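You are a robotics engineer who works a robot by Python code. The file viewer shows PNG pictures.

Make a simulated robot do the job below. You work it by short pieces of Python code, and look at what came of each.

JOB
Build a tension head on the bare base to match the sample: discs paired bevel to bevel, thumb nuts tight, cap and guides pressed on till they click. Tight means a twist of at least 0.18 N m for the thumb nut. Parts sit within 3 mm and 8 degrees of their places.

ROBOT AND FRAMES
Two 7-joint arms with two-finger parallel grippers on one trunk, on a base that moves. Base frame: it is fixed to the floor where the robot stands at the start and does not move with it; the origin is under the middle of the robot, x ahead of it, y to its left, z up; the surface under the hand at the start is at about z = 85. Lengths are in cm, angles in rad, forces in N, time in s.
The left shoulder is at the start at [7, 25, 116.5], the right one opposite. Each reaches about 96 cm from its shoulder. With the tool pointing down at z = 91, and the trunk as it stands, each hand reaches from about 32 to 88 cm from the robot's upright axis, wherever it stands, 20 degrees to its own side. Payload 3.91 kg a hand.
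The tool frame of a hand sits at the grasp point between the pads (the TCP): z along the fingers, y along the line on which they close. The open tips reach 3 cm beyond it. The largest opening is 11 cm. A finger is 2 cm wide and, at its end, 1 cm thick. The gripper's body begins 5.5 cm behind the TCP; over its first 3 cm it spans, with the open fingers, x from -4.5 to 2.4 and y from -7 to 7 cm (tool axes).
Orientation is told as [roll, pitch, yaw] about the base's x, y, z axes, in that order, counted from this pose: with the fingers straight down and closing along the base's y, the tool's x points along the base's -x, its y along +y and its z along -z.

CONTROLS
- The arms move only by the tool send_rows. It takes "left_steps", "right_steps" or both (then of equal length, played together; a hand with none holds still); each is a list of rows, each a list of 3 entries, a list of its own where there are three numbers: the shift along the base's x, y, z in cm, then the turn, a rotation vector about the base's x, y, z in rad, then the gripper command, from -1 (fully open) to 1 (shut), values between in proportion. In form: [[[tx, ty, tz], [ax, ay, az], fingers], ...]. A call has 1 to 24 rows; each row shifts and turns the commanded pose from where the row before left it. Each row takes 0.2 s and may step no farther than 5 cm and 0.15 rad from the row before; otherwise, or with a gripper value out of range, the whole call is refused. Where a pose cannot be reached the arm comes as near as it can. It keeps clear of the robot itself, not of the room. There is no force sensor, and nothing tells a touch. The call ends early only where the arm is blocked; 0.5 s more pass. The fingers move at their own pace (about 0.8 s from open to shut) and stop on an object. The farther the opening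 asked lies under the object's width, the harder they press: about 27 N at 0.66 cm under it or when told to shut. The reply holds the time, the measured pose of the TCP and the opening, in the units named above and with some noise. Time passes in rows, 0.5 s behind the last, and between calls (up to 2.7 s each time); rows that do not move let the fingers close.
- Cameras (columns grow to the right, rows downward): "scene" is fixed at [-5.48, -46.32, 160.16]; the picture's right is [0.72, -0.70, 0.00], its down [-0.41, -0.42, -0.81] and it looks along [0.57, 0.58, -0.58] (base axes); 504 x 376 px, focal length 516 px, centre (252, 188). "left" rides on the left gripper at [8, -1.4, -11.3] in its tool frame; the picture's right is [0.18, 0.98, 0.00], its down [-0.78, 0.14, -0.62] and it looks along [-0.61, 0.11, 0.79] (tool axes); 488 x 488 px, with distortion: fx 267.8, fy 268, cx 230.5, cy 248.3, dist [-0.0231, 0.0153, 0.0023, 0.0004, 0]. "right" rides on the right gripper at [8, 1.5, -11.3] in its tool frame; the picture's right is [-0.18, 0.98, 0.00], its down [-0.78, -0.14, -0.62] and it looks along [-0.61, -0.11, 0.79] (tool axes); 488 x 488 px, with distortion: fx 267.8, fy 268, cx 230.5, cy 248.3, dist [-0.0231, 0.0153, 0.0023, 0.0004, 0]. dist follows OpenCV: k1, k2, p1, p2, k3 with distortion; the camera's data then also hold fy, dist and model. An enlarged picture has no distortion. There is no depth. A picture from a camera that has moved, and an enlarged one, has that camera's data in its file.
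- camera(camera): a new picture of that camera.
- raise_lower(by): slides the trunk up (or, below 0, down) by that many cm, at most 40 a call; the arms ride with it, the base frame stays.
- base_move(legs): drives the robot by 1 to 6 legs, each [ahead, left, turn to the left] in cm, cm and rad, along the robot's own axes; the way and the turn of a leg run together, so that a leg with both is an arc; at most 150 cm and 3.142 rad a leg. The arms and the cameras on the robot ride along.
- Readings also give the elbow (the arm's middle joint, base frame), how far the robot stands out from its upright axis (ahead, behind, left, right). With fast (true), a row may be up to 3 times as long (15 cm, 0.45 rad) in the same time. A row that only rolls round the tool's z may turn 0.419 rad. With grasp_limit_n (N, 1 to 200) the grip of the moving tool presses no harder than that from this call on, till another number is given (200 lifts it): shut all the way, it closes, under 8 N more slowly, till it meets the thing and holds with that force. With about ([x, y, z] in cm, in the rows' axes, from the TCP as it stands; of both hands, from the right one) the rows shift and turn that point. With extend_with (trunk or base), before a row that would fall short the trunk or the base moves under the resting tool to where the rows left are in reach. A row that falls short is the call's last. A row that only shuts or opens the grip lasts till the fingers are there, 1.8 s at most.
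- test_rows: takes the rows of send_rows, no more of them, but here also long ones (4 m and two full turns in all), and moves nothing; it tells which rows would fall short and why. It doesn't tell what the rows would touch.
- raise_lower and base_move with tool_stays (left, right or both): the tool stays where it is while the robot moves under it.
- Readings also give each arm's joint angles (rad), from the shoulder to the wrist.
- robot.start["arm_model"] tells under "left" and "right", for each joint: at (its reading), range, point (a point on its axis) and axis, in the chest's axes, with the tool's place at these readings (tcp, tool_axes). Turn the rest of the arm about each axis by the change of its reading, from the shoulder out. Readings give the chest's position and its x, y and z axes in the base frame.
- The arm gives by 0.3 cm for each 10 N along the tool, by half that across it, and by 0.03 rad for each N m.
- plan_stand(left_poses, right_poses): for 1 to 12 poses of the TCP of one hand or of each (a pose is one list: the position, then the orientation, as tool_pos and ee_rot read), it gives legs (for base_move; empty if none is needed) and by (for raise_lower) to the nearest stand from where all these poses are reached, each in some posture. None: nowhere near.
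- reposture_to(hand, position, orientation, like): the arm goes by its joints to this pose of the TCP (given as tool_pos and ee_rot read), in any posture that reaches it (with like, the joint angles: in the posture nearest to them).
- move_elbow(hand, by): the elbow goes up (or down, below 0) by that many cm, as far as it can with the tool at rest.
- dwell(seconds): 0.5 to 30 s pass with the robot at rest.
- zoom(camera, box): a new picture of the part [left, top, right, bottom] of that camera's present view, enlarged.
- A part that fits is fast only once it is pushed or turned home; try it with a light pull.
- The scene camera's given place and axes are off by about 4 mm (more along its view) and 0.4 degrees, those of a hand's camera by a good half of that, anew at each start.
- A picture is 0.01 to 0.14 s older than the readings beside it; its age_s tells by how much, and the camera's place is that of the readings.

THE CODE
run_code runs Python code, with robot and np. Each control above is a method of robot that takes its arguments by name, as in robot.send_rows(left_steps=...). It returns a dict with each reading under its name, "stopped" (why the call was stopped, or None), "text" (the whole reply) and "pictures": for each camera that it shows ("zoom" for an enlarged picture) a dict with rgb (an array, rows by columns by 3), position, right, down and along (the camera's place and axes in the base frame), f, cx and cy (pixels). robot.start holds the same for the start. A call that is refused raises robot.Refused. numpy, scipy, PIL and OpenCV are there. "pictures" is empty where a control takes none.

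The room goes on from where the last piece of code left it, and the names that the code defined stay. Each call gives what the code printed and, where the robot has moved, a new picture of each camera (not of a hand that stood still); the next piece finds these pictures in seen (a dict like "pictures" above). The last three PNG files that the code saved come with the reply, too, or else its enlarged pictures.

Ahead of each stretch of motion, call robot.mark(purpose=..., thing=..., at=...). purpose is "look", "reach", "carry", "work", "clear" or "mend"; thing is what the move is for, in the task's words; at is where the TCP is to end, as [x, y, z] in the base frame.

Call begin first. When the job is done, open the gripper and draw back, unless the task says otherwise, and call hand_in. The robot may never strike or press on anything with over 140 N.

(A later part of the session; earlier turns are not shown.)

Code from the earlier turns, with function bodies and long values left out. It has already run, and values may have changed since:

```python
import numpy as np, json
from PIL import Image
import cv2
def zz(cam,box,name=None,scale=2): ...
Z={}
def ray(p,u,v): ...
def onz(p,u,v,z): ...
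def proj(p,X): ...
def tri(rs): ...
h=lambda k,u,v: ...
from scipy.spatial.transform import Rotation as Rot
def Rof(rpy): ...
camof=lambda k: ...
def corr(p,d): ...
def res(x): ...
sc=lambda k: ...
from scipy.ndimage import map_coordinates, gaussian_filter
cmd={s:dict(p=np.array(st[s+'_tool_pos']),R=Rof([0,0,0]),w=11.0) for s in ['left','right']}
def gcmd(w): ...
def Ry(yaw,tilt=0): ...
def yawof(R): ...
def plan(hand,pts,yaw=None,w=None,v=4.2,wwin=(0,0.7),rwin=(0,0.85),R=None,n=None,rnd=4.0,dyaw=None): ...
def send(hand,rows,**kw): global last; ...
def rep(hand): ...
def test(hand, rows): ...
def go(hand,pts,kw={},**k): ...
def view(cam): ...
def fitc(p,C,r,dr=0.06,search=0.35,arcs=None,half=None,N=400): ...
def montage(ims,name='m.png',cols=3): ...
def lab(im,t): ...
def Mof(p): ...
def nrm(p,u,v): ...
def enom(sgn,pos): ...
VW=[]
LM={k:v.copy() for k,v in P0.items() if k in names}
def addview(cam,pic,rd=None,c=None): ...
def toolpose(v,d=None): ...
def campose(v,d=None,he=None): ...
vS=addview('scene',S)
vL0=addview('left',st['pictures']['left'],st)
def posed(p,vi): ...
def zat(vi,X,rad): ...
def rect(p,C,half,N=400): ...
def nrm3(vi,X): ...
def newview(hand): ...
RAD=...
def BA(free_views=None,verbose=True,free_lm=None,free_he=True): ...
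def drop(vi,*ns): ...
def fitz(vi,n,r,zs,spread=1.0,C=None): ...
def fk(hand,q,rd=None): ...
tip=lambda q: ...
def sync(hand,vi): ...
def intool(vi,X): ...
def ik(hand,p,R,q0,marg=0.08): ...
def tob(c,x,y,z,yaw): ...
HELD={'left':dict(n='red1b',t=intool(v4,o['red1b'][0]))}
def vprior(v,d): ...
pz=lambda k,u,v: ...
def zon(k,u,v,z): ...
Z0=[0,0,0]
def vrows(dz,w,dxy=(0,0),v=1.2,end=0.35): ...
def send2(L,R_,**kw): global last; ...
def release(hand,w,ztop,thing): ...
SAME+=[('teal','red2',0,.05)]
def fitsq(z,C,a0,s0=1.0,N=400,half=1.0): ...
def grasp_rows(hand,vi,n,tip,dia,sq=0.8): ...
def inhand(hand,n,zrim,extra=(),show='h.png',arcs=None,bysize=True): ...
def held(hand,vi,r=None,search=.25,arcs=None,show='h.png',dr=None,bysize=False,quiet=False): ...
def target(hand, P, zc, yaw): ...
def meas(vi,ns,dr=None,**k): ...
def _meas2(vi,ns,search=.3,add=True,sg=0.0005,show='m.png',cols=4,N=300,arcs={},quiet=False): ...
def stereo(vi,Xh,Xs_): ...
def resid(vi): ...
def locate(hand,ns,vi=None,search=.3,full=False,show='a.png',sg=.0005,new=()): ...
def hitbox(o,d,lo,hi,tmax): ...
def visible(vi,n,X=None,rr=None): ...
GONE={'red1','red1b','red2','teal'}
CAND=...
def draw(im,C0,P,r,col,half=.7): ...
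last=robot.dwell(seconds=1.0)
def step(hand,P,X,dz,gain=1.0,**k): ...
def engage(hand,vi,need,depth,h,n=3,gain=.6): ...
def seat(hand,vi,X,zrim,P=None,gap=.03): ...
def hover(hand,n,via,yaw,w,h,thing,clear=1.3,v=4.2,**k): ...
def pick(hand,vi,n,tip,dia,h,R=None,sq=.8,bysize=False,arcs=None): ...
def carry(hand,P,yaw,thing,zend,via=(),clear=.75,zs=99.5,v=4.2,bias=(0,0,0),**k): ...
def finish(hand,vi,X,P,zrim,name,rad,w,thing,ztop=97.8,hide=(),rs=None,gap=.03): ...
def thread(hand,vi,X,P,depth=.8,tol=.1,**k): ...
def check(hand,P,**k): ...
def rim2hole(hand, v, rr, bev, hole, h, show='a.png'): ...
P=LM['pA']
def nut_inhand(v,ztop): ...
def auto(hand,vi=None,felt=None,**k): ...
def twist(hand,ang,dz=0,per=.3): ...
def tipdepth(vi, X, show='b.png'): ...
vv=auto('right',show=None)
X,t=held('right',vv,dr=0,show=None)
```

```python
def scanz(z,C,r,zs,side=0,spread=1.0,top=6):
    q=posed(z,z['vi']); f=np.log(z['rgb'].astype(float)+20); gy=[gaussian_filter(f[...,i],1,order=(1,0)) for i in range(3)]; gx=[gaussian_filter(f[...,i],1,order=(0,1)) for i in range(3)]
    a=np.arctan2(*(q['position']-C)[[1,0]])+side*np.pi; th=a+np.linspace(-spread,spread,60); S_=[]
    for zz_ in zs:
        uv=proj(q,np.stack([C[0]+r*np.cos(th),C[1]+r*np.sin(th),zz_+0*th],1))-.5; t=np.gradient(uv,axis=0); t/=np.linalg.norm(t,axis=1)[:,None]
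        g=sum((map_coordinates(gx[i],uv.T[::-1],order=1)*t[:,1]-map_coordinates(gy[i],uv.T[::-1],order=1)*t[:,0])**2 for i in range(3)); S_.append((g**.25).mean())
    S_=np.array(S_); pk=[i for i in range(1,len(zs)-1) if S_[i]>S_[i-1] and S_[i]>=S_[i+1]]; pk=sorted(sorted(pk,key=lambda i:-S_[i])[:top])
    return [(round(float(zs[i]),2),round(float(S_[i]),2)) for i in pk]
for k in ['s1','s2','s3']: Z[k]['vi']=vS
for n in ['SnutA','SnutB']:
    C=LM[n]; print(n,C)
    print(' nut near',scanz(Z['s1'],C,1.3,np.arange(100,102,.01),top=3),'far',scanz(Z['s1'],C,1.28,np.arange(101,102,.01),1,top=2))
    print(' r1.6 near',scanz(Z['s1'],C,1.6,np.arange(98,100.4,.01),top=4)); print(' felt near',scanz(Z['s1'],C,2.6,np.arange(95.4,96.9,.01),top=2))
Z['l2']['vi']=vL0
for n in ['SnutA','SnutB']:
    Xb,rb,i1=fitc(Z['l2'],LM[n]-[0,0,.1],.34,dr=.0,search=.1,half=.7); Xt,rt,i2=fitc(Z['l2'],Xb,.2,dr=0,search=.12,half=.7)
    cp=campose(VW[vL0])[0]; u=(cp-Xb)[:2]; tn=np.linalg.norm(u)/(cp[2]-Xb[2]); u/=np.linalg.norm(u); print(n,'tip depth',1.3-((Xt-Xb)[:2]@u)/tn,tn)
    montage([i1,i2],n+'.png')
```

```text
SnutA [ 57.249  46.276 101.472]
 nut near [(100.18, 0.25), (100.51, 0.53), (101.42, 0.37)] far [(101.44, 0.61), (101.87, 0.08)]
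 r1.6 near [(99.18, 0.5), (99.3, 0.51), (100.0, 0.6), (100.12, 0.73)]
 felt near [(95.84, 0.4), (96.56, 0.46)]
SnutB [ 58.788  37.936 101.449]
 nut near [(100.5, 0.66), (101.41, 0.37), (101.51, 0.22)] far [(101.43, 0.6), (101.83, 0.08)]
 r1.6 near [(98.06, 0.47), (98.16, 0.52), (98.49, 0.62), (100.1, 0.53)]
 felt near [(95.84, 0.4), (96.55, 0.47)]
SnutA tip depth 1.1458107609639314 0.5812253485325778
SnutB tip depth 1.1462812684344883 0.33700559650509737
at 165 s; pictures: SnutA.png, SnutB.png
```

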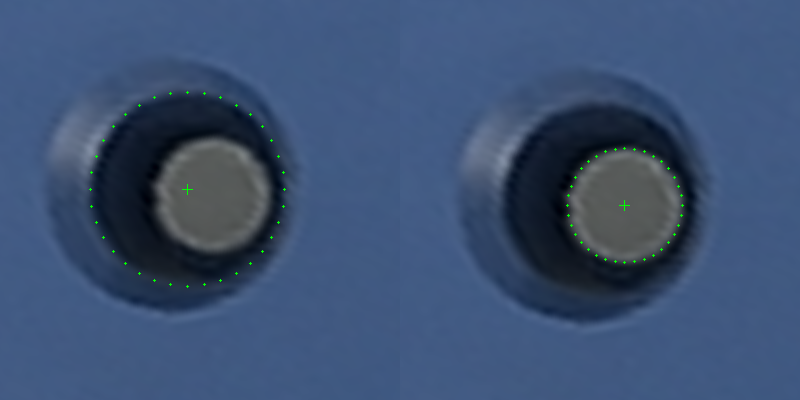

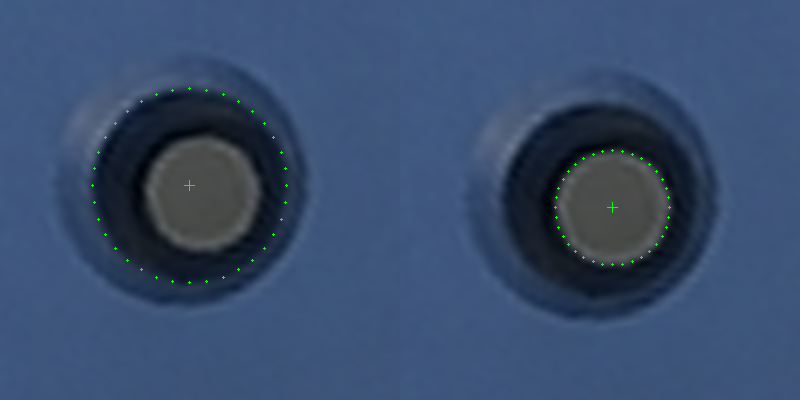

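```python
def rewind(hand,ang,d=(0,0,0),wopen=3.7,wshut=1.8):
    n=int(np.ceil(ang/.41)); g=gcmd(wopen)
    rows=[[Z0,Z0,g]]
    if np.any(d): rows.append([list(map(float,d)),Z0,g])
    rows+=[[Z0,[0,0,ang/n],g] for i in range(n)]+[[Z0,Z0,g],[Z0,Z0,gcmd(wshut)]]
    return send(hand,rows)
def nutstate(show='b.png'):
    vi=auto('right',show=None); p,R=toolpose(VW[vi]); cp=campose(VW[vi])[0]
    C=np.r_[P[:2],P[2]+1.3-ND[0]]; z=zat(vi,C,.9); X,r_,im=fitc(z,C,.34,dr=0,search=.15,half=.7)
    HELD['right']['t']=intool(vi,X); ND[0]=tipdepth(vi,X,show); print('nut in tool',HELD['right']['t'],'off',(P-X)[:2]); return vi
ND=[.92]
rewind('right',5.6,(0,0,.2))
twist('right',-5.6,-.05,per=.41)
vv=nutstate()
```

```text
right t 169.4 pos [31.68 41.58 95.5 ] err [-0.01  -0.077 -0.027] rot [0.002, 0.005, 1.706] rerr [-0.005  0.001  0.006] w 2.49 q [ 1.58  0.13 -1.65  1.96 -1.59  1.5  -2.84]
right t 172.9 pos [31.55 41.71 95.45] err [-0.14   0.053 -0.027] rot [0.004, 0.003, 2.384] rerr [-0.005  0.001  0.001] w 2.46 q [ 1.55  0.14 -1.62  1.96 -1.61  1.53  2.77]
["right joints allow a turn about the tool's z of: [0.175, -5.76]"]
 drop pB 3.4
 drop sB 2.7
 drop pink2 2.8
 view 81 {'pB': 0.3} d [ 0.19  -0.066 -0.041]
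  with fA {'pB': 0.9, 'fA': 2.9}
tip along 0.183 across 0.001 -> depth 0.996
nut in tool [0.05  0.016 1.842] off [-0.061  0.03 ]
at 173 s; pictures: scene, b.png
```

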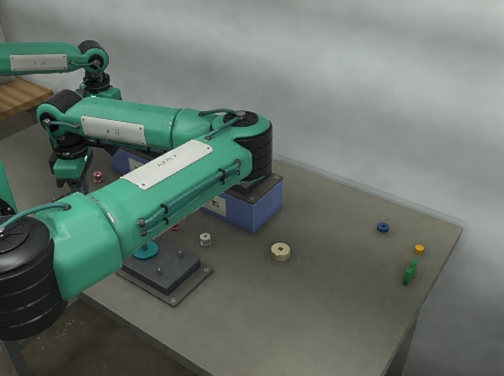

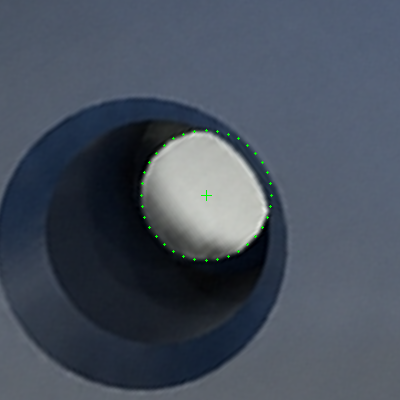

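```python
rewind('right',5.6,(0,0,.1))
twist('right',-5.6,0,per=.41)
vv=nutstate()
```

```text
right t 177.5 pos [31.59 41.71 95.47] err [-0.1    0.053 -0.107] rot [0.001, 0.004, 1.706] rerr [-0.004  0.     0.006] w 2.46 q [ 1.58  0.13 -1.66  1.96 -1.6   1.49 -2.84]
right t 180.8 pos [31.55 41.64 95.37] err [-0.14  -0.017 -0.207] rot [0.004, -0.002, 2.382] rerr [-0.002  0.004 -0.001] w 2.46 q [ 1.5   0.14 -1.58  1.96 -1.64  1.58  2.76]
["right joints allow a turn about the tool's z of: [0.175, -5.76]"]
 drop pB 2.8
 view 82 {'pB': 1.7, 'pink2': 1.4, 'sB': 2.4} d [ 0.158 -0.024  0.004]
  with fA {'pB': 1.7, 'pink2': 1.2, 'sB': 2.5, 'fA': 0.8}
tip along 0.124 across 0.001 -> depth 1.095
nut in tool [0.063 0.021 1.868] off [-0.037  0.063]
at 181 s; pictures: scene, b.png
```

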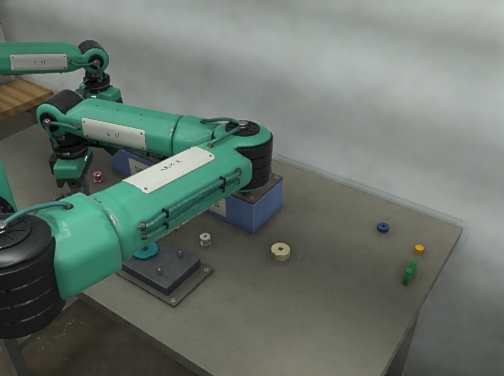

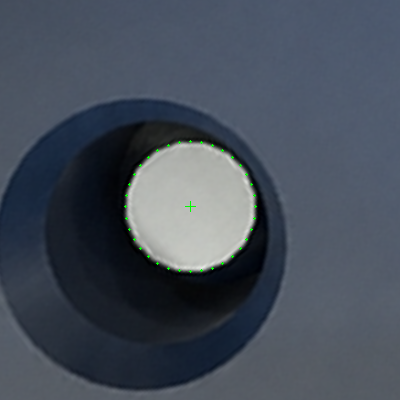

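```python
def lag(): return Rot.from_matrix(Rof(last['right_ee_rot'])@cmd['right']['R'].T).as_rotvec()[2]
rewind('right',5.6)
twist('right',-3.0,0,per=.38); vv=nutstate('a.png'); print('lag',lag())
```

```text
right t 185.2 pos [31.71 41.71 95.51] err [ 0.02   0.053 -0.067] rot [-0.002, 0.004, 1.704] rerr [-0.004 -0.003  0.004] w 2.47 q [ 1.58  0.13 -1.66  1.96 -1.6   1.49 -2.84]
right t 187.3 pos [31.64 41.55 95.54] err [-0.05  -0.107 -0.037] rot [-0.005, -0.004, -1.301] rerr [-0.005  0.004 -0.001] w 2.47 q [ 1.55  0.14 -1.62  1.96 -1.61  1.53  0.17]
["right joints allow a turn about the tool's z of: [2.793, -3.142]"]
 view 83 {'white2': 0.5} d [ 0.079  0.107 -0.029]
  with fA {'white2': 1.1, 'fA': 1.2}
tip along 0.094 across -0.000 -> depth 1.144
nut in tool [0.01  0.004 2.125] off [ 0.    -0.031]
lag -0.001009996583338489
at 187 s; pictures: scene, right, a.png
```

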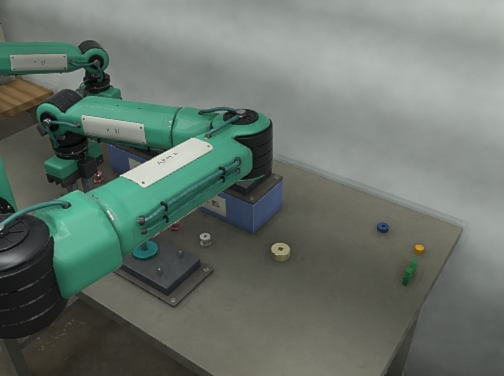

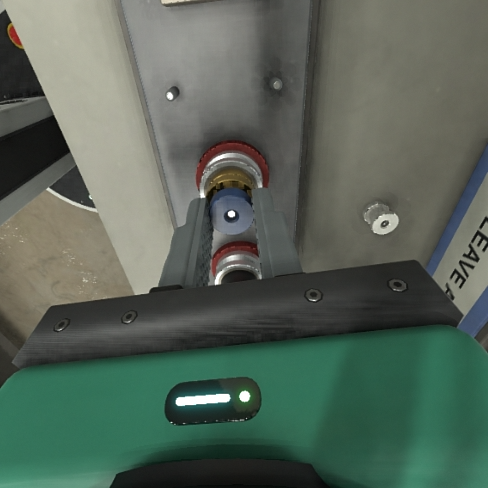

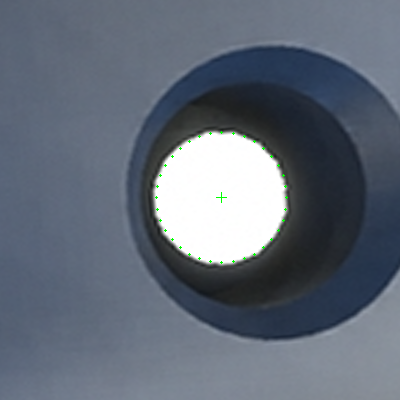

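```python
def nutpic(vi):
    p,R=toolpose(VW[vi]); C=p+R@HELD['right']['t']; return zat(vi,C,1.6)['rgb']
pics=[nutpic(vv)]
for i in range(3):
    twist('right',-.6,0,per=.2); l=lag(); print('lag',l)
    vv=newview('right'); pics.append(nutpic(vv))
    if l>.009 or last['stopped']: break
montage(pics,'a.png',2)
vv=nutstate()
```

```text
right t 188.2 pos [31.59 41.55 95.53] err [-0.1   -0.107 -0.047] rot [0.001, -0.002, -1.899] rerr [-0.002 -0.     0.001] w 2.47 q [ 1.54  0.14 -1.61  1.96 -1.62  1.54  0.76]
["right joints allow a turn about the tool's z of: [2.269, -3.665]"]
lag 0.001000999583336557
right t 189.2 pos [31.5  41.59 95.39] err [-0.19  -0.067 -0.187] rot [-0.002, -0.005, -2.496] rerr [-0.001  0.005  0.004] w 2.47 q [ 1.53  0.14 -1.6   1.96 -1.62  1.55  1.36]
["right joints allow a turn about the tool's z of: [1.571, -4.363]"]
lag 0.003994990333337784
right t 190.1 pos [31.48 41.62 95.38] err [-0.21  -0.037 -0.197] rot [-0.001, -0.001, -3.093] rerr [0.001 0.001 0.007] w 2.47 q [ 1.52  0.14 -1.59  1.96 -1.64  1.57  1.96]
["right joints allow a turn about the tool's z of: [1.047, -4.887]"]
lag 0.006999498833334726
 view 87 {'pB': 1.6, 'sB': 1.3} d [ 0.162 -0.059 -0.012]
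  with fA {'pB': 1.7, 'sB': 1.6, 'fA': 1.6}
tip along 0.107 across -0.103 -> depth 1.122
nut in tool [ 0.025 -0.095  2.07 ] off [ 0.004 -0.071]
at 190 s; pictures: scene, right, a.png, b.png
```

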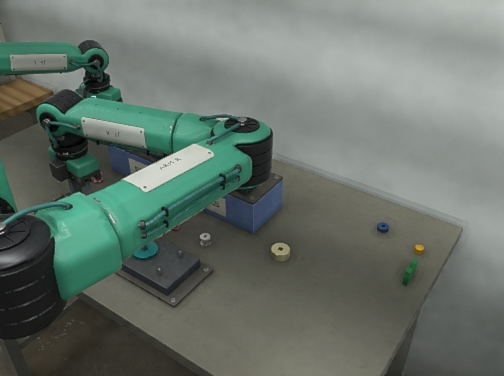

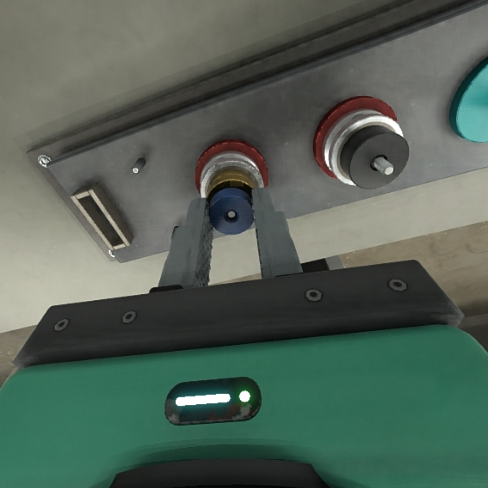

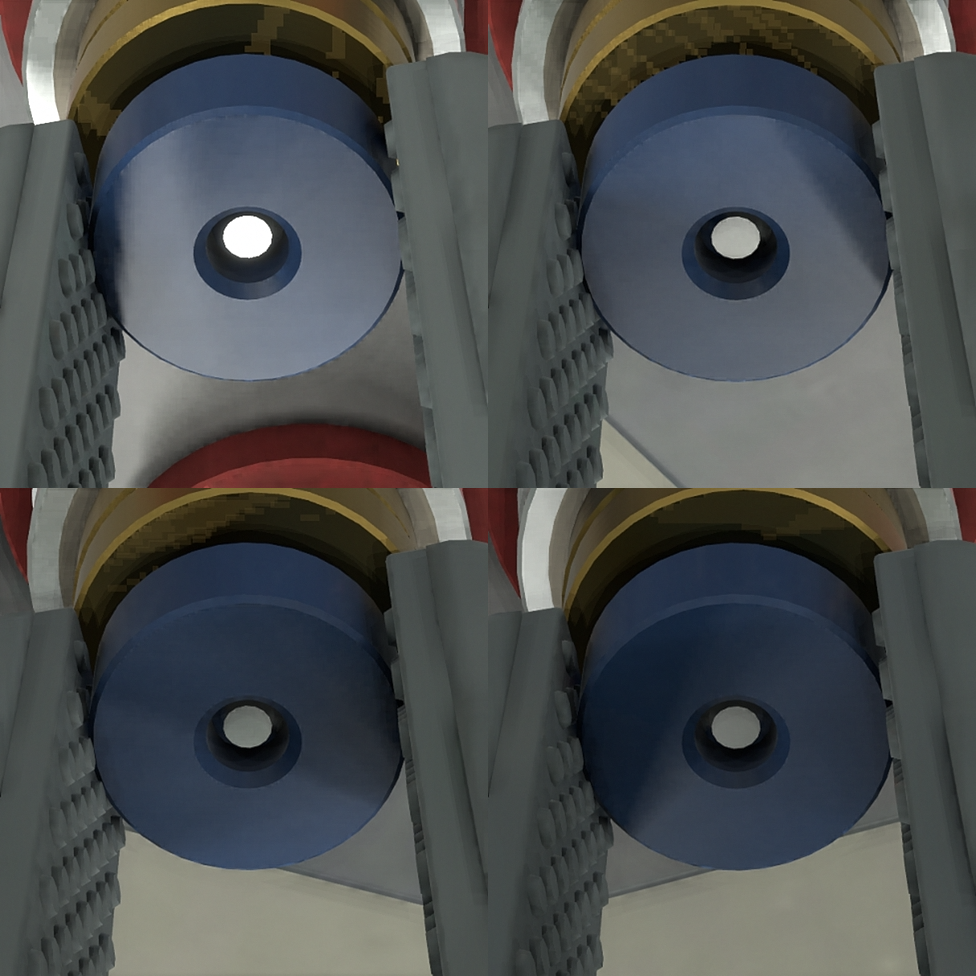

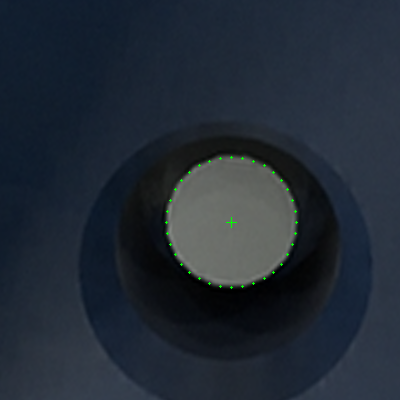

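```python
HELD['right']['t']=np.array([.01,0,2.1])
twist('right',-.6,0,per=.2); l=lag(); print('lag',l)
vv=newview('right'); pics.append(nutpic(vv)); montage(pics[-2:],'a.png',2)
```

```text
right t 191.2 pos [31.55 41.72 95.4 ] err [-0.14   0.063 -0.177] rot [0.002, -0.001, 2.586] rerr [-0.001  0.002  0.003] w 2.47 q [ 1.5   0.14 -1.59  1.96 -1.65  1.57  2.56]
["right joints allow a turn about the tool's z of: [0.349, -5.411]"]
lag 0.0028156916476276645
at 191 s; pictures: scene, right, a.png
```

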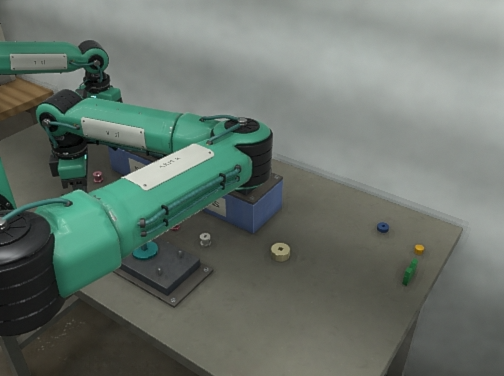

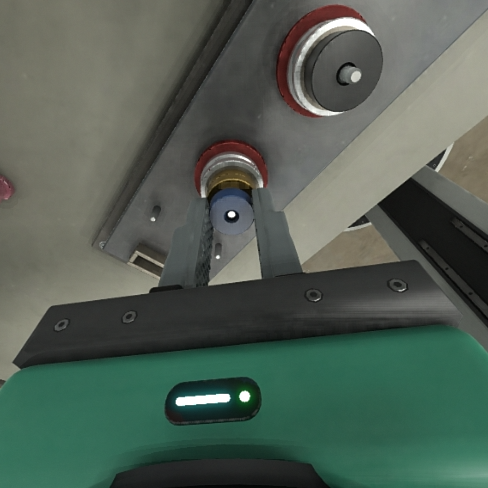

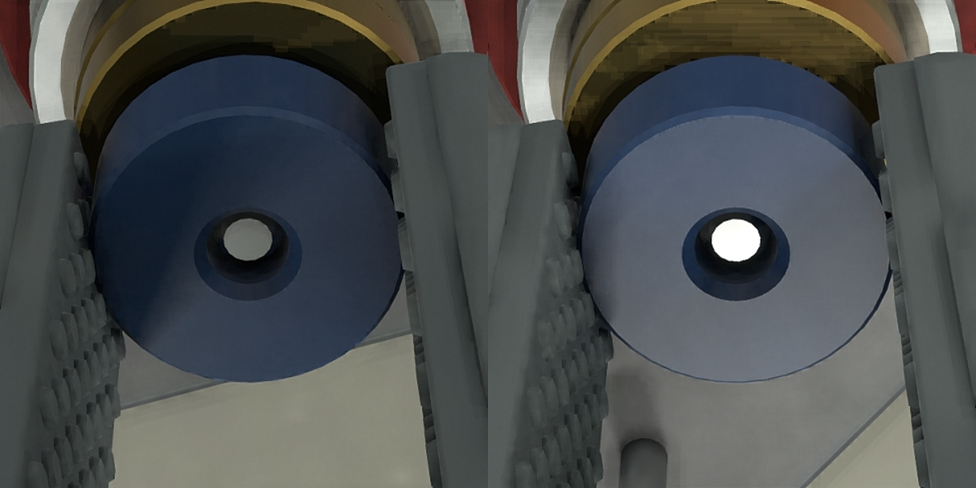

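```python
def nutmeas(vi,show='b.png'):
    p,R=toolpose(VW[vi]); cp=campose(VW[vi])[0]; C=p+R@HELD['right']['t']; z=zat(vi,C,.8)
    X1,r1,i1=fitc(z,C,.34,dr=0,search=.05,half=.6,N=500); X2,r2,i2=fitc(z,X1+[0,0,.1],.44,dr=0,search=.04,half=.6,N=500)
    u=(cp-X1)[:2]; tn=np.linalg.norm(u)/(cp[2]-X1[2]); u/=np.linalg.norm(u)
    Xt,rt,i3=fitc(z,X1+np.r_[u*.08,0],.198,dr=.006,search=.08,half=.6,N=500)
    d1=1.3-((Xt-X1)[:2]@u)/tn; d2=1.3-((Xt-X2)[:2]@u)/tn
    print('depth by bore %.3f by bevel %.3f across %.3f'%(d1,d2,np.cross(u,(Xt-X2)[:2]))); montage([i1,i2,i3],show); return d1,d2
nutmeas(vv)
p,R=toolpose(VW[vv]); C=p+R@HELD['right']['t']
z=zat(vv,C+R@[1.0,0,.2],.8); Image.fromarray(z['rgb']).resize((976,976),Image.LANCZOS).save('a.png')
```

```text
depth by bore 1.172 by bevel 1.173 across -0.001
at 191 s; pictures: b.png, a.png
```

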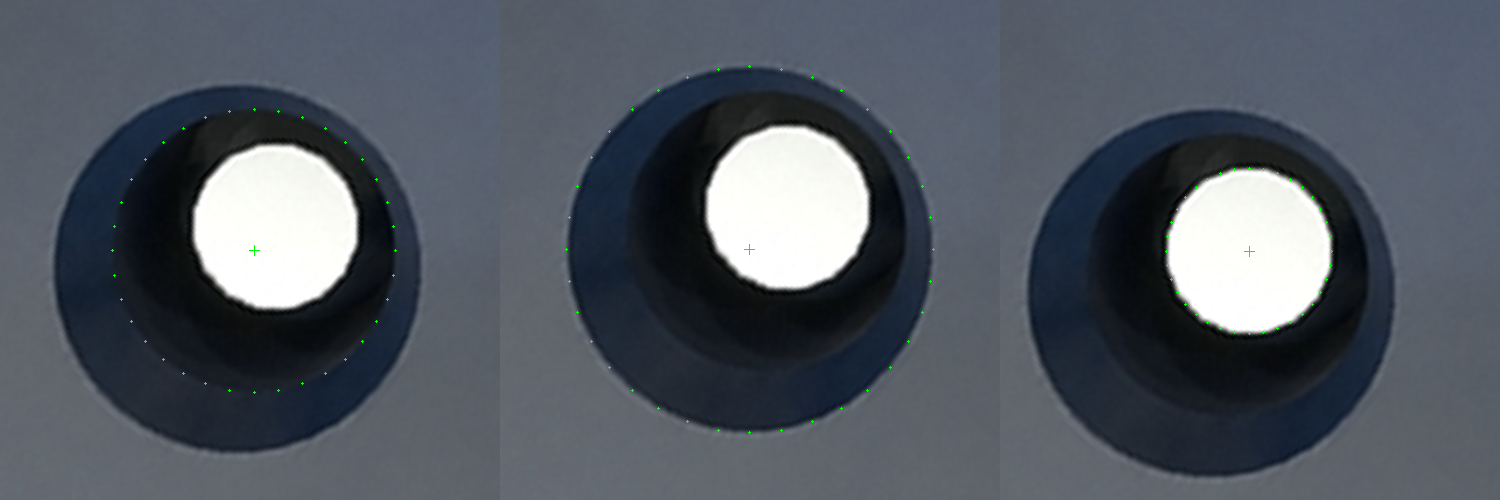

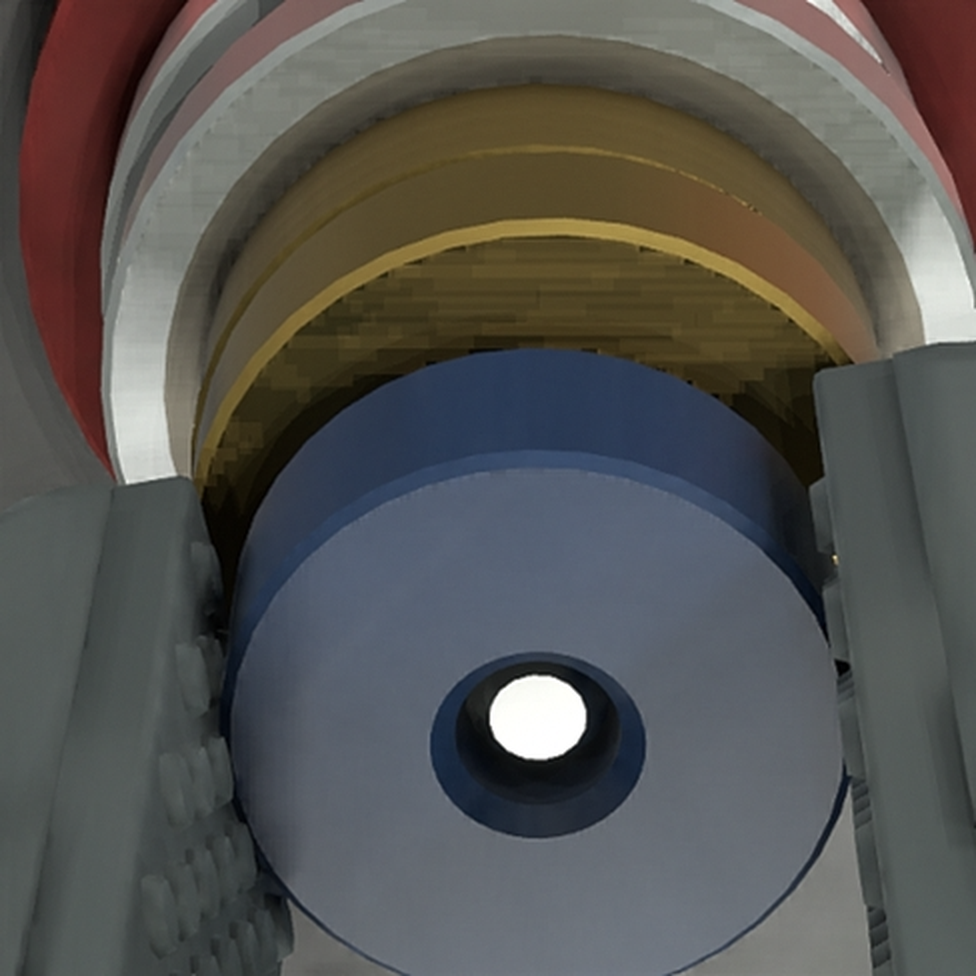

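```python
import matplotlib; matplotlib.use('Agg'); import matplotlib.pyplot as plt
def profile(z,vi,C,r,th):
    p,R=toolpose(VW[vi]); q=posed(z,vi); rs=r+np.linspace(-.03,.03,61)
    Pt=C+(R@np.stack([np.outer(np.cos(th),rs).ravel(),np.outer(np.sin(th),rs).ravel(),np.zeros(len(th)*61)])).T
    uv=proj(q,Pt)-.5; f=np.log(z['rgb'].astype(float)+20)
    I=np.stack([map_coordinates(gaussian_filter(f[...,i],.7),uv.T[::-1],order=3).reshape(len(th),61) for i in range(3)])
    G=(np.gradient(I,axis=2)**2).sum(0); G=G**1.5; return (G*rs).sum(1)/G.sum(1)
zn=zat(vv,C,1.6)
fig,ax=plt.subplots(5,2,figsize=(14,10))
for i,im in enumerate(pics):
    zi=dict(zn); zi['rgb']=im
    for j,(th,dz,r) in enumerate([(np.linspace(-.9,.9,200),.84,1.3),(np.linspace(np.pi-.9,np.pi+.9,200),-.07,1.29)]):
        pr=profile(zi,vv,C+R@[0,0,dz],r,th); pr-=np.polyval(np.polyfit(th,pr,4),th); ax[i,j].plot(th,pr); ax[i,j].set_ylim(-.01,.01)
        Ns=np.arange(16,70); F=np.array([np.mean(pr*np.exp(-1j*n*th)) for n in Ns]); b=np.argmax(abs(F)); print(i,j,Ns[b],round(abs(F[b]),4),round(np.angle(F[b]),2))
plt.savefig('a.png')
```

```text
Traceback (most recent call last):
  File "code86", line 2, in <module>
    import matplotlib; matplotlib.use('Agg'); import matplotlib.pyplot as plt
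    ^^^^^^^^^^^^^^^^^
ModuleNotFoundError: No module named 'matplotlib'
at 191 s; pictures: none, as the robot has not moved
```

```python
def profile(z,vi,C,r,th):
    p,R=toolpose(VW[vi]); q=posed(z,vi); rs=r+np.linspace(-.03,.03,61)
    Pt=C+(R@np.stack([np.outer(np.cos(th),rs).ravel(),np.outer(np.sin(th),rs).ravel(),np.zeros(len(th)*61)])).T
    uv=proj(q,Pt)-.5; f=np.log(z['rgb'].astype(float)+20)
    I=np.stack([map_coordinates(gaussian_filter(f[...,i],.7),uv.T[::-1],order=3).reshape(len(th),61) for i in range(3)])
    G=(np.gradient(I,axis=2)**2).sum(0); G=G**1.5; return (G*rs).sum(1)/G.sum(1)
zn=zat(vv,C,1.6); cv=np.full((750,1000,3),255,np.uint8)
for i,im in enumerate(pics):
    zi=dict(zn); zi['rgb']=im
    for j,(th,dz,r) in enumerate([(np.linspace(-.9,.9,200),.84,1.3),(np.linspace(np.pi-.9,np.pi+.9,200),-.07,1.29)]):
        pr=profile(zi,vv,C+R@[0,0,dz],r,th); pr-=np.polyval(np.polyfit(th,pr,4),th)
        cv2.polylines(cv,[np.stack([j*500+np.arange(200)*2.4,i*150+75-pr*8000],1).astype(np.int32)],False,(0,0,0),1)
        Ns=np.arange(16,70); F=np.array([np.mean(pr*np.exp(-1j*n*th)) for n in Ns]); b=np.argmax(abs(F)); print(i,j,Ns[b],round(abs(F[b]),4),round(np.angle(F[b]),2))
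Image.fromarray(cv).save('a.png')
```

```text
0 0 41 0.0008 -0.5
0 1 38 0.0005 1.0
1 0 40 0.0006 -0.07
1 1 39 0.0006 -2.83
2 0 40 0.0008 -0.03
2 1 17 0.0014 -1.91
3 0 40 0.0008 0.15
3 1 26 0.0018 -2.89
4 0 40 0.0007 0.28
4 1 40 0.0003 0.63
at 191 s; pictures: a.png
```

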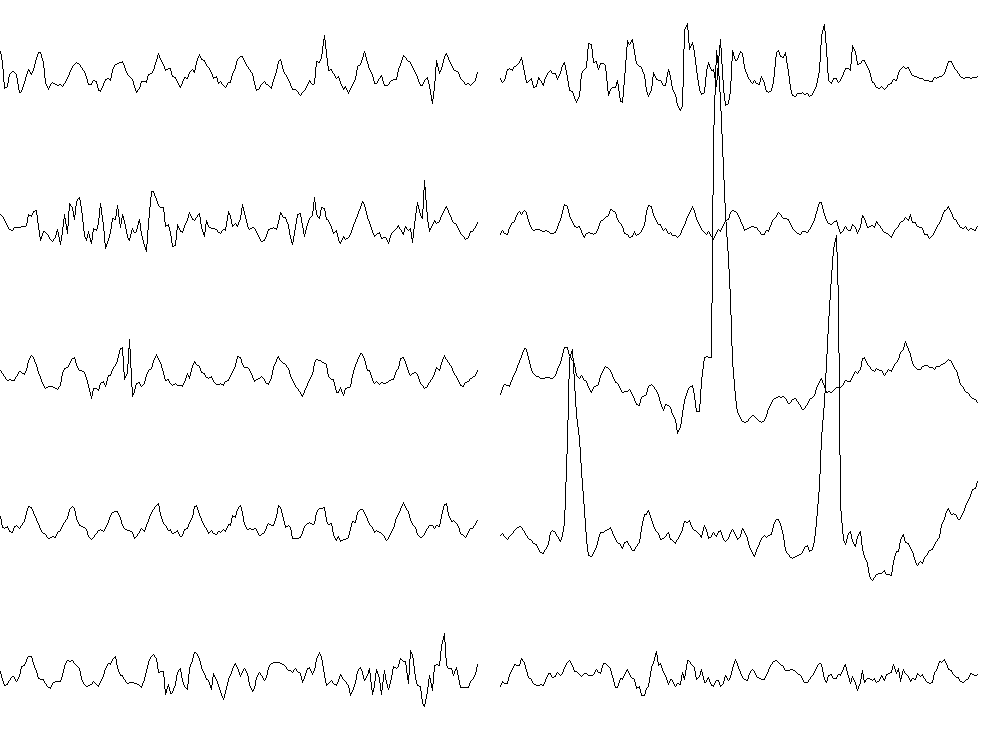

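```python
def phase(vi):
    p,R=toolpose(VW[vi]); C=p+R@HELD['right']['t']; z=zat(vi,C,1.6); out=[]
    X,r_,im=fitc(z,C+[0,0,.1],1.26,dr=0,search=.0125*10,half=1.5)
    Xb,rb,im2=fitc(z,C+[0,0,.1],.44,dr=0,search=.15,half=.7)
    C=Xb-[0,0,.1]; HELD['right']['t']=intool(vi,C)
    th=np.linspace(-.9,.9,200); pr=profile(z,vi,C+R@[0,0,.84],1.3,th); pr-=np.polyval(np.polyfit(th,pr,4),th); pr=np.clip(pr,-.004,.004); F=np.mean(pr*np.exp(-40j*th))
    print('facet amp %.4f phase %.2f'%(abs(F),np.angle(F)),'t',HELD['right']['t']); PH.append(im2); return np.angle(F),abs(F)
PH=[]
ph,_=phase(vv)
rewind('right',5.4,(0.05,-.03,.1))
vv=newview('right'); ph0,_=phase(vv)
twist('right',-2.12,0,per=.36); print('lag',lag())
vv=newview('right'); ph,_=phase(vv); nutmeas(vv); montage(PH,'a.png')
```

```text
facet amp 0.0007 phase 0.45 t [0.015 0.009 2.1  ]
right t 195.6 pos [31.66 41.56 95.57] err [-0.08  -0.067 -0.107] rot [0.005, 0.003, 1.703] rerr [-0.004  0.005  0.003] w 2.47 q [ 1.57  0.14 -1.65  1.96 -1.6   1.5  -2.84]
facet amp 0.0006 phase -1.80 t [0.012 0.024 2.1  ]
right t 197.2 pos [31.66 41.56 95.55] err [-0.08  -0.067 -0.127] rot [-0.004, 0.006, -0.416] rerr [-0.001  0.007  0.004] w 2.46 q [ 1.56  0.14 -1.63  1.96 -1.6   1.52 -0.72]
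["right joints allow a turn about the tool's z of: [3.665, -2.269]"]
lag 0.004011982666708994
facet amp 0.0007 phase -2.32 t [0.019 0.019 2.1  ]
depth by bore 1.207 by bevel 1.210 across -0.001
at 197 s; pictures: scene, right, b.png, a.png
```

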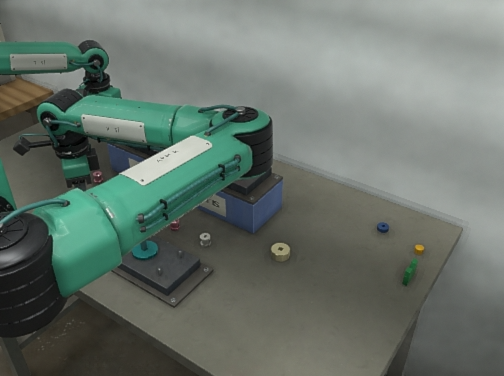

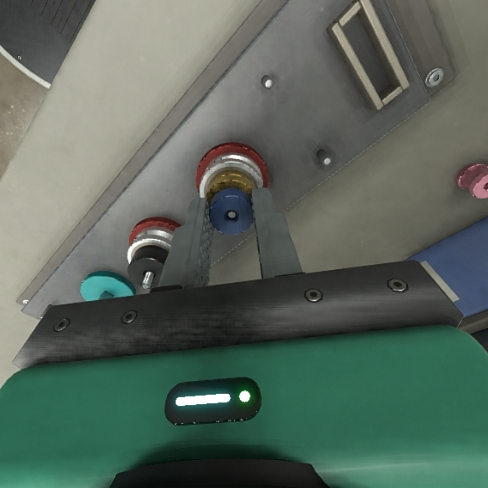

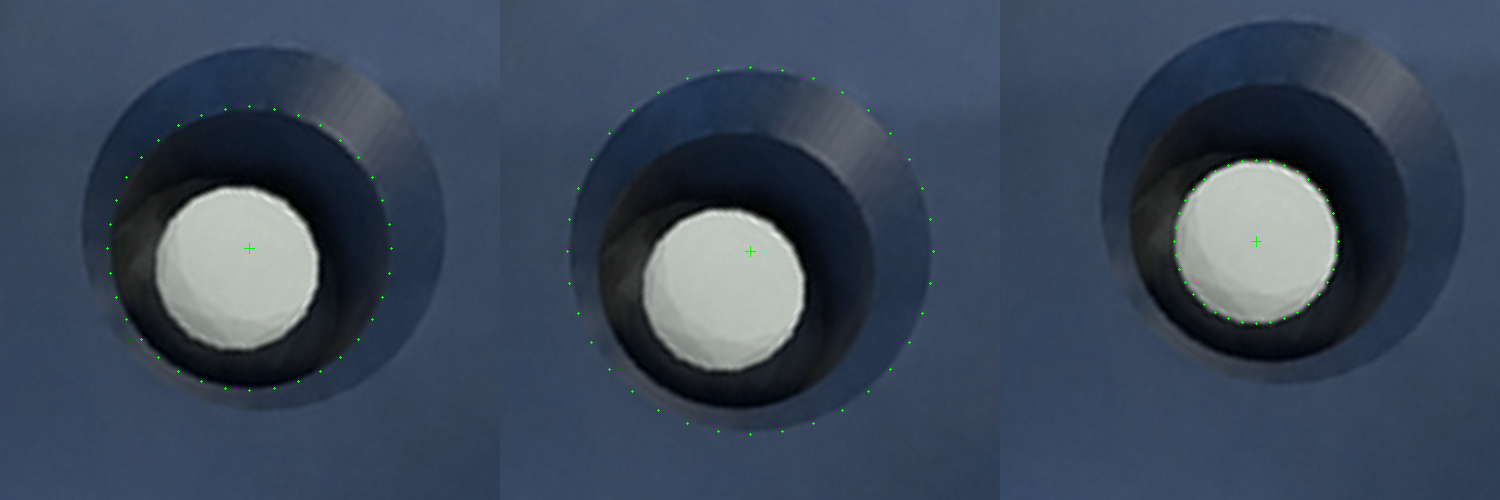

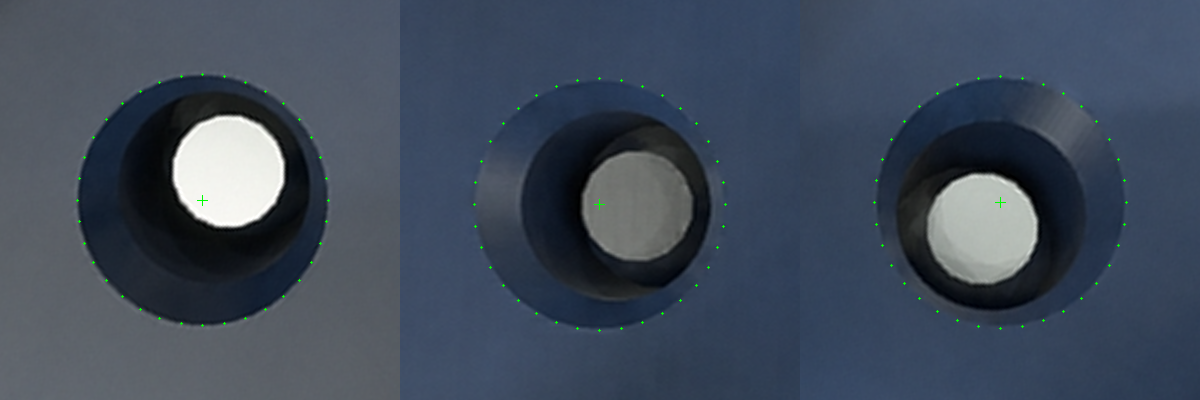

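```python
def wrap(a): return (a+np.pi)%(2*np.pi)-np.pi
for i in range(3):
    php=ph; twist('right',-1.02,0,per=.26); print('lag',lag())
    vv=newview('right'); ph,_=phase(vv); d=nutmeas(vv); print('dphase',wrap(ph-php))
    if abs(wrap(ph-php))>.9 or lag()>.012 or last['stopped']: break
```

```text
right t 198.5 pos [31.67 41.56 95.53] err [-0.07  -0.067 -0.147] rot [-0.008, 0.0, -1.44] rerr [-0.001  0.008  0.   ] w 2.46 q [ 1.54  0.14 -1.62  1.96 -1.61  1.53  0.3 ]
["right joints allow a turn about the tool's z of: [2.618, -3.142]"]
lag 2.794277996113598e-15
facet amp 0.0008 phase -2.37 t [0.02  0.018 2.1  ]
depth by bore 1.223 by bevel 1.224 across 0.001
dphase -0.04480922518157637
right t 199.7 pos [31.65 41.79 95.61] err [-0.09   0.163 -0.067] rot [-0.004, 0.003, -2.457] rerr [0.005 0.    0.003] w 2.52 q [ 1.53  0.14 -1.61  1.96 -1.63  1.54  1.32]
["right joints allow a turn about the tool's z of: [1.745, -4.189]"]
lag 0.0030059937500103036
facet amp 0.0008 phase -1.45 t [-0.049  0.022  2.1  ]
depth by bore 1.230 by bevel 1.231 across -0.002
dphase 0.9222695856963776
at 200 s; pictures: scene, right, b.png
```

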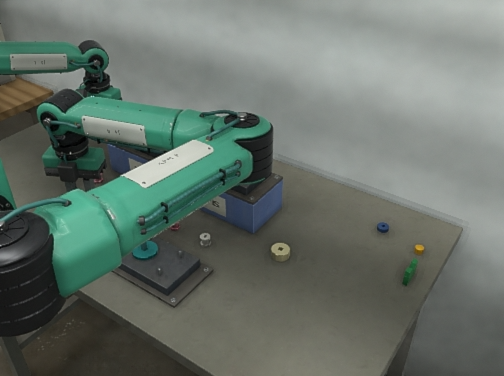

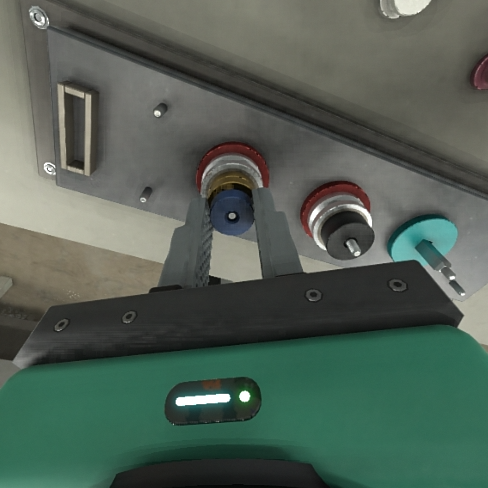

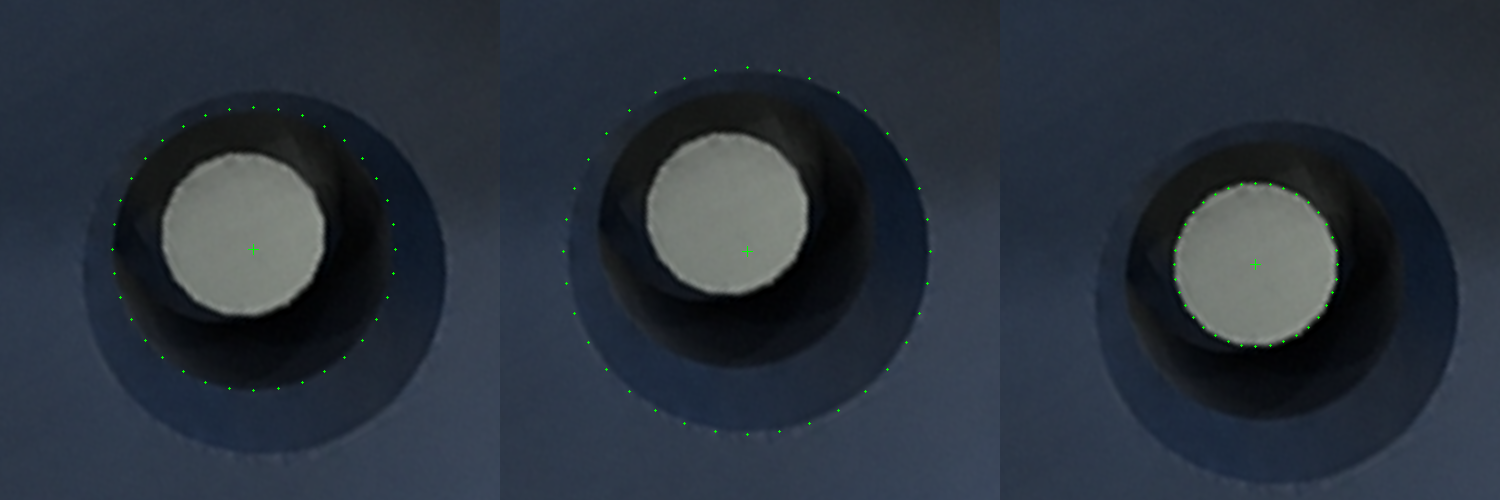

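```python
php=ph; cmd['right']['w']=1.2; twist('right',-.55,0,per=.19); print('lag',lag())
vv=newview('right'); ph,_=phase(vv); d=nutmeas(vv); print('dphase',wrap(ph-php))
```

```text
right t 200.6 pos [31.82 41.62 95.64] err [ 0.08  -0.007 -0.037] rot [-0.002, -0.001, -3.003] rerr [0.002 0.001 0.007] w 2.46 q [ 1.52  0.14 -1.6   1.96 -1.64  1.56  1.86]
["right joints allow a turn about the tool's z of: [1.047, -4.712]"]
lag 0.006998997083331754
facet amp 0.0008 phase 0.92 t [-0.097  0.023  2.1  ]
depth by bore 1.233 by bevel 1.233 across 0.000
dphase 2.3707768122272714
at 201 s; pictures: scene, right, b.png
```

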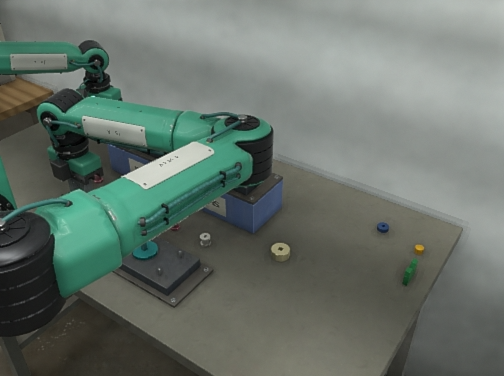

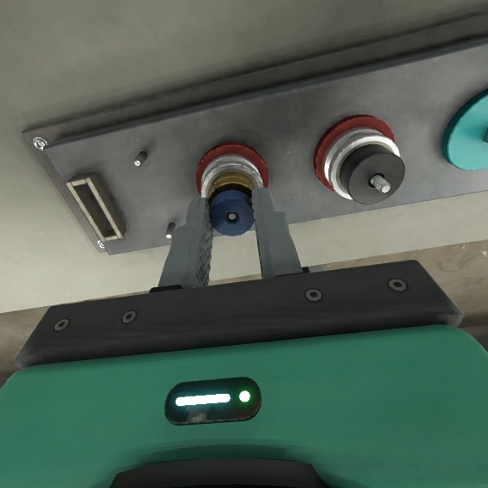

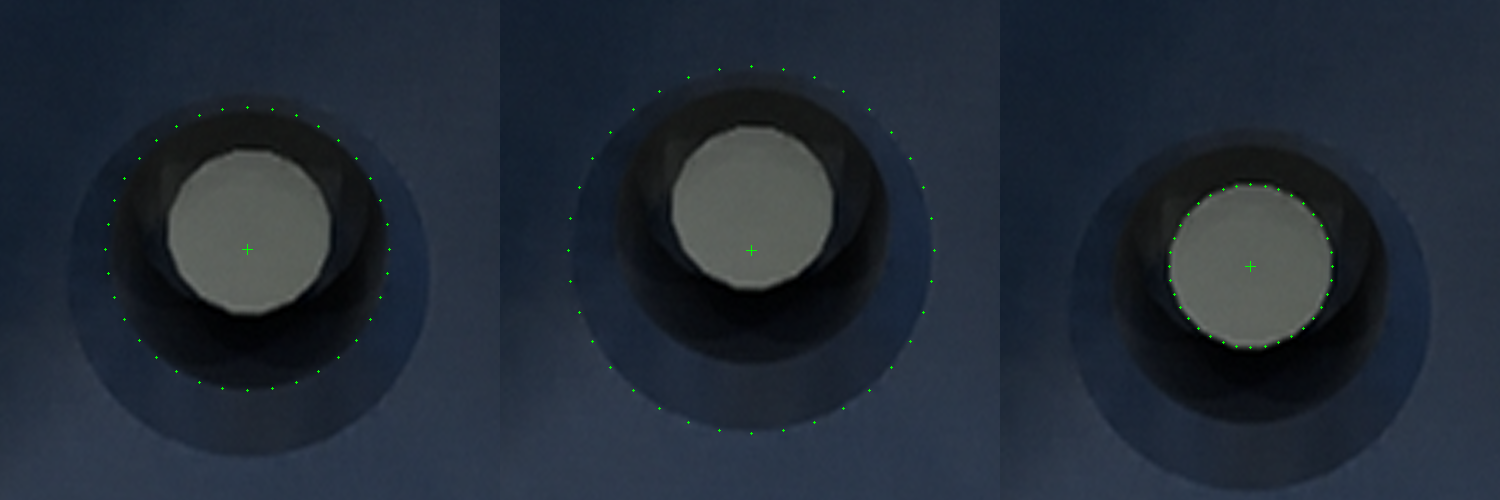

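```python
cmd['right']['p']=np.array(last['right_tool_pos'])
release('right',4.0,98.3,'thumb nut'); HELD['right']=None; FELT=None
GONE|={'pA','b2A'}
LM['nutA']=np.r_[LM['pA'][:2],LM['pA'][2]+1.4-1.233]; RAD['nutA']=1.26
v=auto('right',new=['nutA'],show='a.png'); SAME.append(('nutA','pA',.167,.02)); BA(); print(LM['nutA'],LM['pA'],LM['sB']); CAND.append('nutA'); sync('right',v)
hover('right','nut2',[[34,36,101],[48,10,100.5]],-.3,4.0,1.4,'second thumb nut')
vv=auto('right',search=.5,show='b.png'); print(toolpose(VW[vv])[0],LM['nut2'])
```

```text
right t 202.2 pos [31.79 41.74 98.42] err [-0.03  0.12  0.12] rot [-0.001, -0.003, -3.003] rerr [0.001 0.003 0.007] w 3.94 q [ 1.55  0.14 -1.56  1.96 -1.58  1.59  1.87]
 view 94 {'pB': 2.2, 'kFL': 0.7, 'sB': 1.3} d [ 0.109 -0.04   0.018]
nutA d [-0.067  0.066  0.   ] r 1.276
BA n 381 rms 0.34 worst [(82, 'sB', 2.3), (80, 'sB', 2.2), (81, 'fA', 1.9), (21, 'tC', 1.5)] depth [(0, 'discD2', -2.5), (0, 'discD1', -2.0), (4, 'discD1', -1.2)]
 HE [ 0.011 -0.183 -0.109  0.005 -0.001 -0.   ] [0.018 0.024 0.033 0.001 0.001 0.001] [-0.085 -0.003  0.358  0.002  0.001 -0.002]
[31.592 41.685 93.423] [31.653 41.608 93.256] [33.161 33.225 92.   ]
right t 208.8 pos [78.03 -3.53 90.45] err [-0.127  0.104 -0.007] rot [-0.001, 0.002, -0.297] rerr [-0.     0.002  0.003] w 3.94 q [ 1.43  0.64 -1.47  0.76 -1.66  1.5  -2.55]
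 view 95 {'nut2': 0.1} d [-0.006 -0.033 -0.056]
[78.024 -3.563 90.394] [78.157 -3.634 86.194]
at 209 s; pictures: scene, right, a.png, n.png, b.png
```

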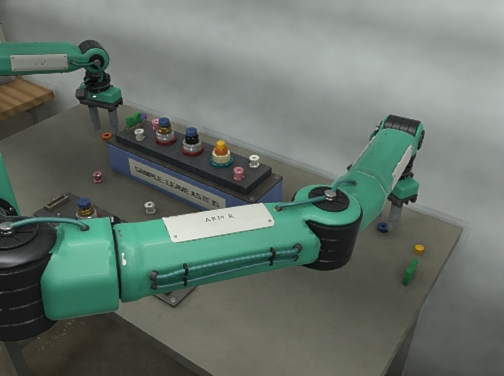

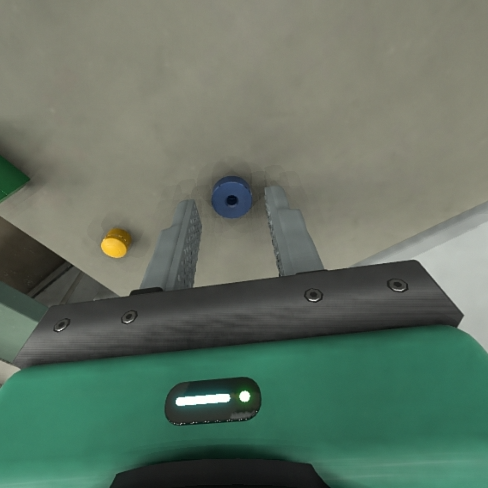

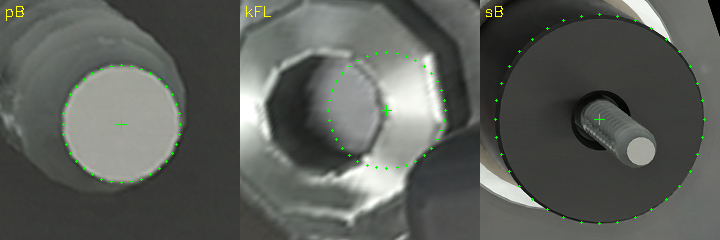

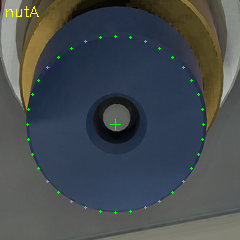

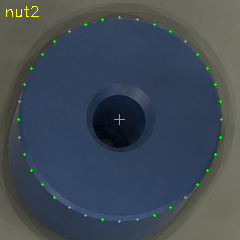

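```python
for i in range(79,95): drop(i,'sB','kFL','pink2','nutA','fA','pB','white2')
SAME[:]=[s for s in SAME if s[0]!='nutA']; CAND.remove('nutA'); GONE.discard('pA')
BA(); TZ=LM['discD1'][2]-.9; BZ=LM['fA'][2]-.77; print(TZ,BZ,LM['pA'],LM['pB'],LM['pC'],LM['nut2'])
RAD['cap']=.9
o=meas(vv,['cap'],search=.4,dr=.15,add=False,show='a.png',N=500)
v=pick('right',vv,'nut2',.3,2.6,1.36)
def nut_inhand(v):
    p,R=toolpose(VW[v]); cp=campose(VW[v])[0]; C=p+R@HELD['right']['t']; z=zat(v,C,1.7)
    X1,r1,i1=fitc(z,C-[0,0,.06],.34,dr=.0,search=.1,N=400,half=.7); X3,r3,i3=fitc(z,X1+[0,0,.1],1.26,dr=.01,search=.025,N=400,half=1.5)
    k=1.26/r3; X1s=cp+(X1-cp)*k
    print(X1,X3,r3,'by size',X1s); montage([i1,i3],'b.png')
    RAD['bore']=.34; HELD['right']=dict(n='bore',t=intool(v,(X1+X1s)/2),h=1.3,R=1.3); print(HELD['right']['t'])
nut_inhand(v)
```

```text
BA n 362 rms 0.28 worst [(9, 'nPL', 1.3), (52, 'dB', 1.3), (21, 'tC', 1.2), (0, 'nPL', 1.1)] depth [(0, 'discD2', -2.5), (0, 'discD1', -2.0), (4, 'discD1', -1.2)]
 HE [ 0.002 -0.18  -0.078  0.006 -0.001  0.   ] [0.019 0.024 0.036 0.001 0.001 0.001] [-0.074  0.008  0.397  0.003  0.    -0.002]
84.81032527432853 87.80072911542418 [31.679 41.612 93.23 ] [33.226 33.245 93.227] [34.768 24.878 92.558] [78.163 -3.638 86.168]
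cap d [0.064 0.096 0.   ] r 0.891
right t 210.5 pos [78.24 -3.76 88.09] err [ 0.077 -0.122 -0.02 ] rot [-0.001, 0.003, -0.297] rerr [-0.     0.003  0.003] w 2.5 q [ 1.4   0.62 -1.48  0.71 -1.66  1.46 -2.57]
held nut2 world [78.252 -3.776 86.168] tool [-0.011 -0.021  1.883] moved [-0.007 -0.024  0.   ] r 1.259 dz by size -0.425
grip ok True tips over table 0.24
[78.232 -3.764 86.108] [78.23  -3.765 86.208] 1.2551904793778732 by size [78.259 -3.777 86.058]
[-0.004 -0.018  1.968]
at 211 s; pictures: scene, right, a.png, h.png, b.png
```

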